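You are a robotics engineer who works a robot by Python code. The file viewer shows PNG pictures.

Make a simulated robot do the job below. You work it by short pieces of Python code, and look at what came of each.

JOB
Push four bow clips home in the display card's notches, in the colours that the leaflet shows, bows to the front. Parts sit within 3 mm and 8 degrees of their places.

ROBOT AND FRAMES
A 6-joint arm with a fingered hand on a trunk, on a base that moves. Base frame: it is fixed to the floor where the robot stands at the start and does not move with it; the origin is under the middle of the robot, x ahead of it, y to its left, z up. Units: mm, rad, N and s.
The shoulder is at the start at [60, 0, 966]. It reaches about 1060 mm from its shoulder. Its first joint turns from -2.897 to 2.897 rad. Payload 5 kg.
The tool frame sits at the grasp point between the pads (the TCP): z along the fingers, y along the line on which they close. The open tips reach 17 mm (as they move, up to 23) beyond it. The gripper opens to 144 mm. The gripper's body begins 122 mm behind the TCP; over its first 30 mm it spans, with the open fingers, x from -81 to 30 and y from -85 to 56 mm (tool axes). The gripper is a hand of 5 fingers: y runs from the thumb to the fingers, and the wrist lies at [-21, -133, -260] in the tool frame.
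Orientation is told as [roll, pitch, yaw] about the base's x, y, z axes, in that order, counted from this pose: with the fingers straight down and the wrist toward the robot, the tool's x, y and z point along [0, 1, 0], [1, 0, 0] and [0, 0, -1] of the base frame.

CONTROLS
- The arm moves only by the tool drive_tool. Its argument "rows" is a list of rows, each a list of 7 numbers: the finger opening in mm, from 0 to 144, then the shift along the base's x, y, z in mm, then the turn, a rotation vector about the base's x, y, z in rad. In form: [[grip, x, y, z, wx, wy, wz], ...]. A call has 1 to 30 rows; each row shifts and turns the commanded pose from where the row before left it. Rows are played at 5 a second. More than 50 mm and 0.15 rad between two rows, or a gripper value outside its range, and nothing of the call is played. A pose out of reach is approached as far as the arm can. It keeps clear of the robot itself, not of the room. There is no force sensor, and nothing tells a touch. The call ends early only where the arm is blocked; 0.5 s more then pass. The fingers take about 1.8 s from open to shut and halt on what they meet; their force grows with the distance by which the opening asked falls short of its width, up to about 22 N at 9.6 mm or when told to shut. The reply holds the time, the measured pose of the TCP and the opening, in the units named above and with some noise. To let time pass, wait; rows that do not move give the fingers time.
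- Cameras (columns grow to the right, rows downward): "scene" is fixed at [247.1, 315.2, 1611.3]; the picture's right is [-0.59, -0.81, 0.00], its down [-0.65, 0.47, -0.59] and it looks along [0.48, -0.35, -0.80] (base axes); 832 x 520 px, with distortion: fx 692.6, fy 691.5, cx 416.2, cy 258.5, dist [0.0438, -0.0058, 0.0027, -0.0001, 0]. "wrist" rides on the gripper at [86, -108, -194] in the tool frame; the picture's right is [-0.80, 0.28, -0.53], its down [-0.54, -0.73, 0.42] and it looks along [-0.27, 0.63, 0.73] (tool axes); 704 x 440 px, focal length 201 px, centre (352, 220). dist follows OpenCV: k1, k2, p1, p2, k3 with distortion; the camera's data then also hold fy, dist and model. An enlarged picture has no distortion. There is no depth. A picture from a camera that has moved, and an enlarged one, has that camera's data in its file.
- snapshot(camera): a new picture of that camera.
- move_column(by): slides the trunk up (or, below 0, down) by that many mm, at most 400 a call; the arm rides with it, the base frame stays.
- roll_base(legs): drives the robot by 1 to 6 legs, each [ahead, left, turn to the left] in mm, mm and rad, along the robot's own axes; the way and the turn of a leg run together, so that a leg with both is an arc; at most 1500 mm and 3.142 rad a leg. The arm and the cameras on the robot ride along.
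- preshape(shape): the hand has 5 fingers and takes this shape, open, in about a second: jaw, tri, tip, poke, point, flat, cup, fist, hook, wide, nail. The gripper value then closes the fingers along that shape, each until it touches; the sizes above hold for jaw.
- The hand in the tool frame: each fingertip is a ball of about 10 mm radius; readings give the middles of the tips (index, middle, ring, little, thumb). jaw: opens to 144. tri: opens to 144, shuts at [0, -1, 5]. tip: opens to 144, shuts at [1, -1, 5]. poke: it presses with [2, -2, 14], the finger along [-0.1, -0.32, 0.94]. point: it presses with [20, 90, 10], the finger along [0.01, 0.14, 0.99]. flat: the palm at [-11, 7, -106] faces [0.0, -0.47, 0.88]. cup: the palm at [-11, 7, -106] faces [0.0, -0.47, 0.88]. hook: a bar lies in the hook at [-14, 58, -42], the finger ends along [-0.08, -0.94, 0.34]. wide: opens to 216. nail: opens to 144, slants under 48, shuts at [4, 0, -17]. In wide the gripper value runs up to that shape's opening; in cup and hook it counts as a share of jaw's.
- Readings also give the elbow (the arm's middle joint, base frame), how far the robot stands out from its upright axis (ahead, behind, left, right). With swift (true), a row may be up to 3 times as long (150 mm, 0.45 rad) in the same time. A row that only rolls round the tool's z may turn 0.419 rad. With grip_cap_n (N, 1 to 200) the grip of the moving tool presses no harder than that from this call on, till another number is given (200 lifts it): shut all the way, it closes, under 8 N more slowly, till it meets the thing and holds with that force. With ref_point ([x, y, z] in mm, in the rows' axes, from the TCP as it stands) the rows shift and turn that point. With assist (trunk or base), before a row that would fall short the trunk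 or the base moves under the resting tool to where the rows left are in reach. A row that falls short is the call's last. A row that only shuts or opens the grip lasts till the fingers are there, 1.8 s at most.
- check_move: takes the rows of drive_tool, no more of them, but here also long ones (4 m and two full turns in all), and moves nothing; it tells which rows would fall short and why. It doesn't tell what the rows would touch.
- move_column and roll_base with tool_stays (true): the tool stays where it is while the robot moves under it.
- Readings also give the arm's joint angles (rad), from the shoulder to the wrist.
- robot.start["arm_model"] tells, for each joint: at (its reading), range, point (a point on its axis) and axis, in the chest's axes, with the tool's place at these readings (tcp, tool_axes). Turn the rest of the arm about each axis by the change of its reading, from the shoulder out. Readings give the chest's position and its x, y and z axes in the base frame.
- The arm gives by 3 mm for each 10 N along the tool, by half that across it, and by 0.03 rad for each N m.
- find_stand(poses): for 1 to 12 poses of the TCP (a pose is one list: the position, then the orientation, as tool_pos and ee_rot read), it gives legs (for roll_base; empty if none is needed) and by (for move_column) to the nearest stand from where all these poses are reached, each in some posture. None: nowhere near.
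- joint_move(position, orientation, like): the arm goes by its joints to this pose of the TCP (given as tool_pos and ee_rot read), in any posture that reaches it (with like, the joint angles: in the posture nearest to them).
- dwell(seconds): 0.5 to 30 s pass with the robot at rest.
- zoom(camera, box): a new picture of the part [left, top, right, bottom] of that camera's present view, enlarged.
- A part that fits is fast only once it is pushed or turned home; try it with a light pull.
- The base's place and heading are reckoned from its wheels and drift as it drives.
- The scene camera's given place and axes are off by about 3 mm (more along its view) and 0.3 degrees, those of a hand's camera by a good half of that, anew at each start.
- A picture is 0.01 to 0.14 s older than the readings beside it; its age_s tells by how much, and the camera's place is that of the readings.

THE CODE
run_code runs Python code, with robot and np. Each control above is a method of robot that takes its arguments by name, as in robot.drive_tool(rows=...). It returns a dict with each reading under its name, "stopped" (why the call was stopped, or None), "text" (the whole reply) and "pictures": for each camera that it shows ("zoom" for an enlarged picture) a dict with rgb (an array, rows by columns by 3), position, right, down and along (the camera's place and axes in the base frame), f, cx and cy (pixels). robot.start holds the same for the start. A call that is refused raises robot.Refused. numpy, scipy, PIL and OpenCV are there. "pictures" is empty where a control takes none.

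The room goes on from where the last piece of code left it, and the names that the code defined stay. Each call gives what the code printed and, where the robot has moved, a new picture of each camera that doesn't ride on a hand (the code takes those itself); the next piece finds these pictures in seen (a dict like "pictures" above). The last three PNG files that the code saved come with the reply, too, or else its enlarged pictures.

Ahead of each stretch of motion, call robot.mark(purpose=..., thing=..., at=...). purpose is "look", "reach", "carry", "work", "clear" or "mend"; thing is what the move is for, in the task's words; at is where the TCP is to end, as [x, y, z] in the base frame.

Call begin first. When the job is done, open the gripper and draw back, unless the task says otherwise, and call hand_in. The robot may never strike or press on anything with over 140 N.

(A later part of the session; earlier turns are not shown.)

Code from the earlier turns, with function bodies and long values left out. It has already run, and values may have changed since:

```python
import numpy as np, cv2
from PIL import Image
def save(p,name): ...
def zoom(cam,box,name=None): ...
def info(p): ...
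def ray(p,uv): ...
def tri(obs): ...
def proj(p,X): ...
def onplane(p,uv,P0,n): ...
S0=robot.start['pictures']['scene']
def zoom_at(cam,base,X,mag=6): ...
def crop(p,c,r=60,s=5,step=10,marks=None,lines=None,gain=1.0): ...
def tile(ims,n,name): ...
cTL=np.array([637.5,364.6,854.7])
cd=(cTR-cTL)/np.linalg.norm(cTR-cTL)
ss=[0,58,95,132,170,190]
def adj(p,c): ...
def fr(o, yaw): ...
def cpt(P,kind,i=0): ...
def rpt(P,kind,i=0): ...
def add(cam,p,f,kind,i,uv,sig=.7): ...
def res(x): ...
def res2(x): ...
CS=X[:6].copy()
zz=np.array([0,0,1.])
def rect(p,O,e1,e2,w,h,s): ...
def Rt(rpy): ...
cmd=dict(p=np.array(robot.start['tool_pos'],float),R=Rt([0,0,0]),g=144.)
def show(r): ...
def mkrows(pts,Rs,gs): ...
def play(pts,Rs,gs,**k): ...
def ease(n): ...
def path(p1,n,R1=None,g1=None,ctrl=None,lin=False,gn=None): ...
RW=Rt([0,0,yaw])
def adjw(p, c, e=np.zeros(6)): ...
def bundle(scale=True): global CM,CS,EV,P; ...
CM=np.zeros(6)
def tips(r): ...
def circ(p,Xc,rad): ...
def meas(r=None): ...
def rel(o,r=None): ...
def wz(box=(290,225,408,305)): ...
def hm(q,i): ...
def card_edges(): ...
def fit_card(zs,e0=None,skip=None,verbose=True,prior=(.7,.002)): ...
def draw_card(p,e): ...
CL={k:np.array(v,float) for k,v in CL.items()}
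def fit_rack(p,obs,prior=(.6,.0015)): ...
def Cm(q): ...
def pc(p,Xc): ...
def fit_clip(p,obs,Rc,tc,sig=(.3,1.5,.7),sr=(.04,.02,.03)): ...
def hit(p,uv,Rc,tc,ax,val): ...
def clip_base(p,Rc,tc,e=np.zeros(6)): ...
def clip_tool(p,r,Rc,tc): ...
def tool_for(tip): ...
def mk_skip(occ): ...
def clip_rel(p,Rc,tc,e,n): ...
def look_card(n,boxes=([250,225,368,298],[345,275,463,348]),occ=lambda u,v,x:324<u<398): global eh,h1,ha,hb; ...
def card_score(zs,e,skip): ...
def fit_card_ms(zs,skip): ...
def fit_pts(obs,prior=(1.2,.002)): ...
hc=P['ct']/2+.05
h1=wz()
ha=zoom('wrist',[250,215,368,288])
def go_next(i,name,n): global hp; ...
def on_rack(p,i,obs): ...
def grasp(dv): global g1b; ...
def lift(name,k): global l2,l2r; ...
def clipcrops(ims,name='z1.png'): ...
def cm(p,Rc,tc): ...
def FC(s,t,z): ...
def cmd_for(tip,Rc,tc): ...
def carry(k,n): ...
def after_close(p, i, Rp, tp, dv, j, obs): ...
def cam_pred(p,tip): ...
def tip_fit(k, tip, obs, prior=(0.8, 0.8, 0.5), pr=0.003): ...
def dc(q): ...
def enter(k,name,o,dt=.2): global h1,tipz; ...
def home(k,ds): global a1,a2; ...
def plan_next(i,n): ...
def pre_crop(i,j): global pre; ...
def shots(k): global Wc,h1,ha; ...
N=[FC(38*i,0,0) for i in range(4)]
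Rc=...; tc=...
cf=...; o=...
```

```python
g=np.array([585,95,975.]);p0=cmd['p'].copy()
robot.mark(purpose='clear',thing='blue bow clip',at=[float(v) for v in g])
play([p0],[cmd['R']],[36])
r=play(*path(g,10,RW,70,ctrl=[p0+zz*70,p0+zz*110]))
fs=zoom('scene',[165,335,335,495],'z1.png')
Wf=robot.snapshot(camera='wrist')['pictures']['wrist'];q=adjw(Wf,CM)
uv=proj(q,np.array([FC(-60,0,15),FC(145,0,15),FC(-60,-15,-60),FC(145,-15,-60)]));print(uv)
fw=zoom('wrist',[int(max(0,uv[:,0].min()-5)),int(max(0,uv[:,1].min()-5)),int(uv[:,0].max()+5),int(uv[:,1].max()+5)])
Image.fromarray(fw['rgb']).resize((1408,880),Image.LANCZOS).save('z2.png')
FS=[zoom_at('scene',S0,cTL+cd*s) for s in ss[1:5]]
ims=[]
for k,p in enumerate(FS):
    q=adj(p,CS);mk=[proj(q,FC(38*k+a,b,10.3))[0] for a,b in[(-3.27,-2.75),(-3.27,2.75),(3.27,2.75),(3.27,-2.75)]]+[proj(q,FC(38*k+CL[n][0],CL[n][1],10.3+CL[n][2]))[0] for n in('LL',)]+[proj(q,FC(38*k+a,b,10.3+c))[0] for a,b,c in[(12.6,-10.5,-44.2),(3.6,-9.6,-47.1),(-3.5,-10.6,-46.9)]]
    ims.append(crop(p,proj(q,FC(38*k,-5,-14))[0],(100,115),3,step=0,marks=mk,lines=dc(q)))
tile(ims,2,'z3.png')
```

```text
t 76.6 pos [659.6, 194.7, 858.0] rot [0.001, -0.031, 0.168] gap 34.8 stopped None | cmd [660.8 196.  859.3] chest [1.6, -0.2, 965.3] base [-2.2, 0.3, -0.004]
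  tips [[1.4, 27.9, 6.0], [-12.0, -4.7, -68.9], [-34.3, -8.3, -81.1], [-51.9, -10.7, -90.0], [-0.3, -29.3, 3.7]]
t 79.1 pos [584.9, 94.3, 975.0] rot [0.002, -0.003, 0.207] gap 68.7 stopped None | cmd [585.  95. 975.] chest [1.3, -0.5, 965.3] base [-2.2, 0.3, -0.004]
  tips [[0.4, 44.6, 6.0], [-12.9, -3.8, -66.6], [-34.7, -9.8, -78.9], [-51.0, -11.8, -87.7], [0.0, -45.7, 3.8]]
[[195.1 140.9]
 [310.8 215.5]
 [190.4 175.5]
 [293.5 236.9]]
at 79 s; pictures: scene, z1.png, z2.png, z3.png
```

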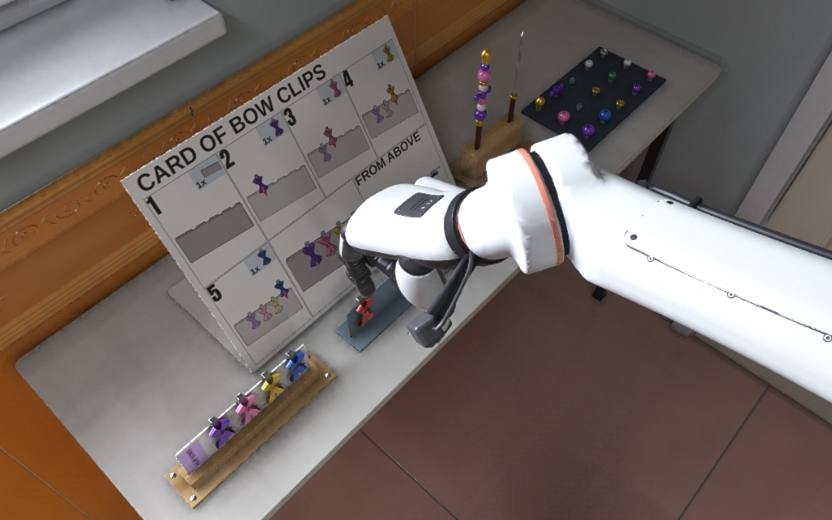

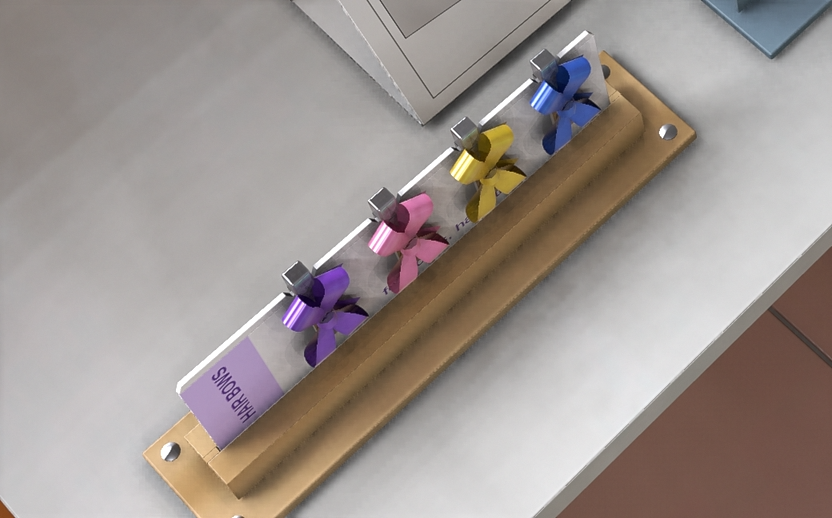

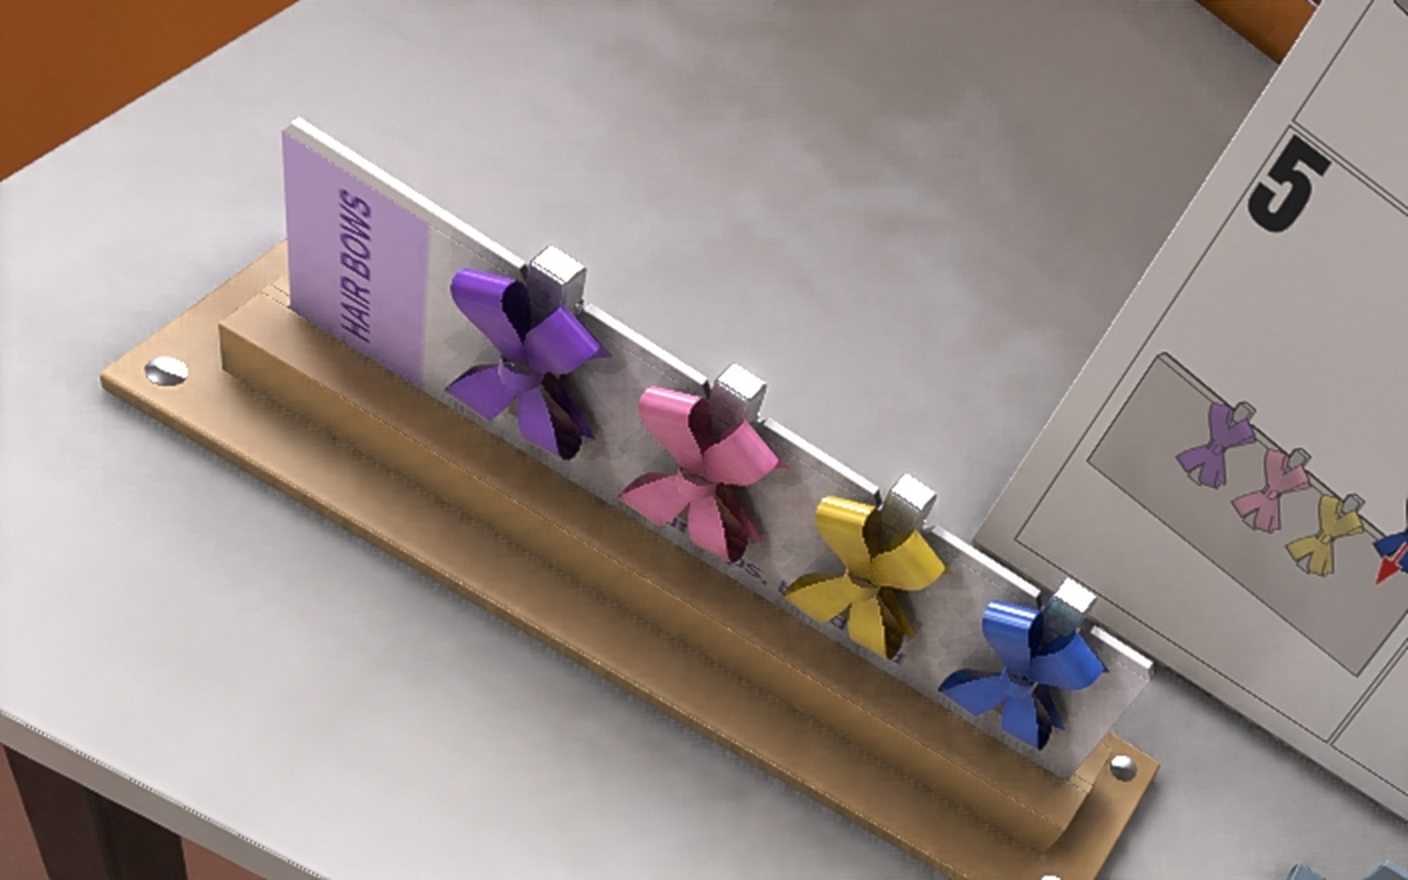

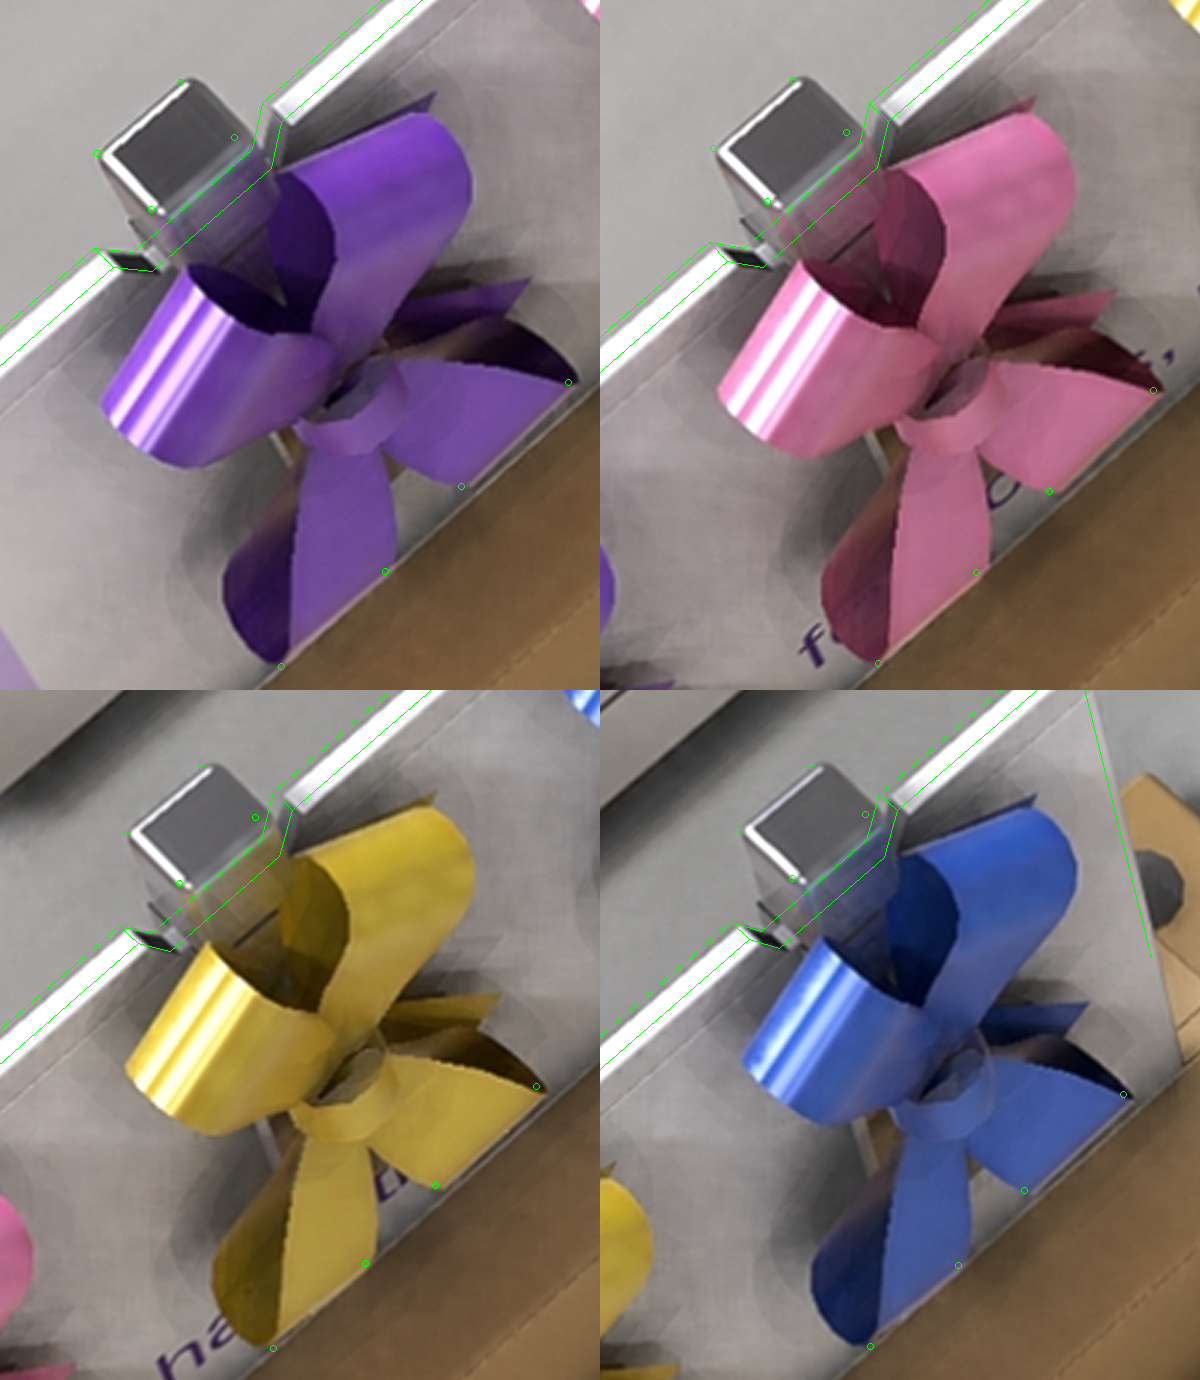

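```python
Image.fromarray(Wf['rgb']).resize((1408,880),Image.LANCZOS).save('z1.png')
```

```text
at 79 s; pictures: z1.png
```

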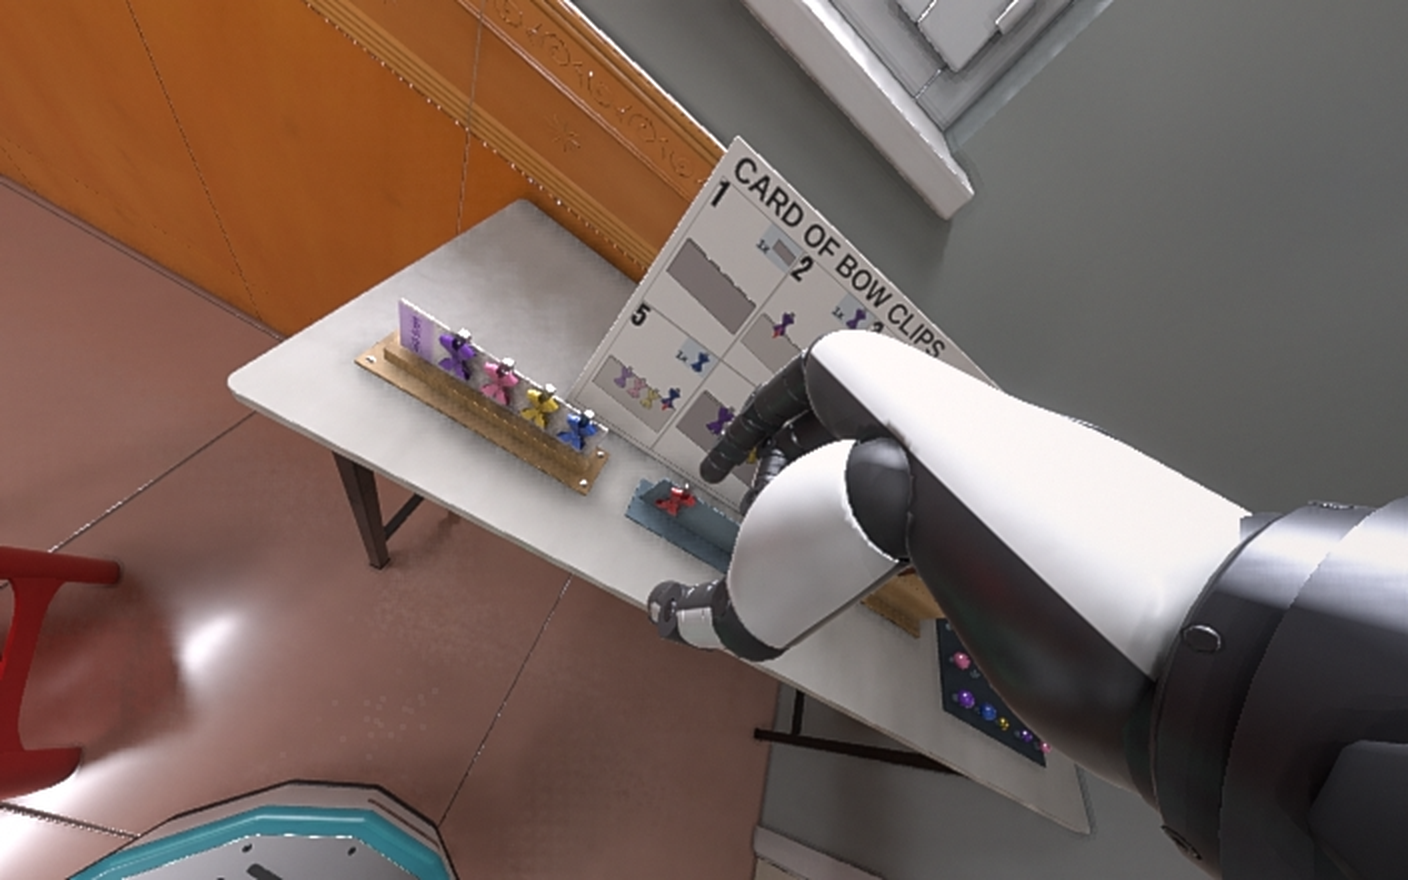

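Request:
hand_in()

```text
Handed in.
```

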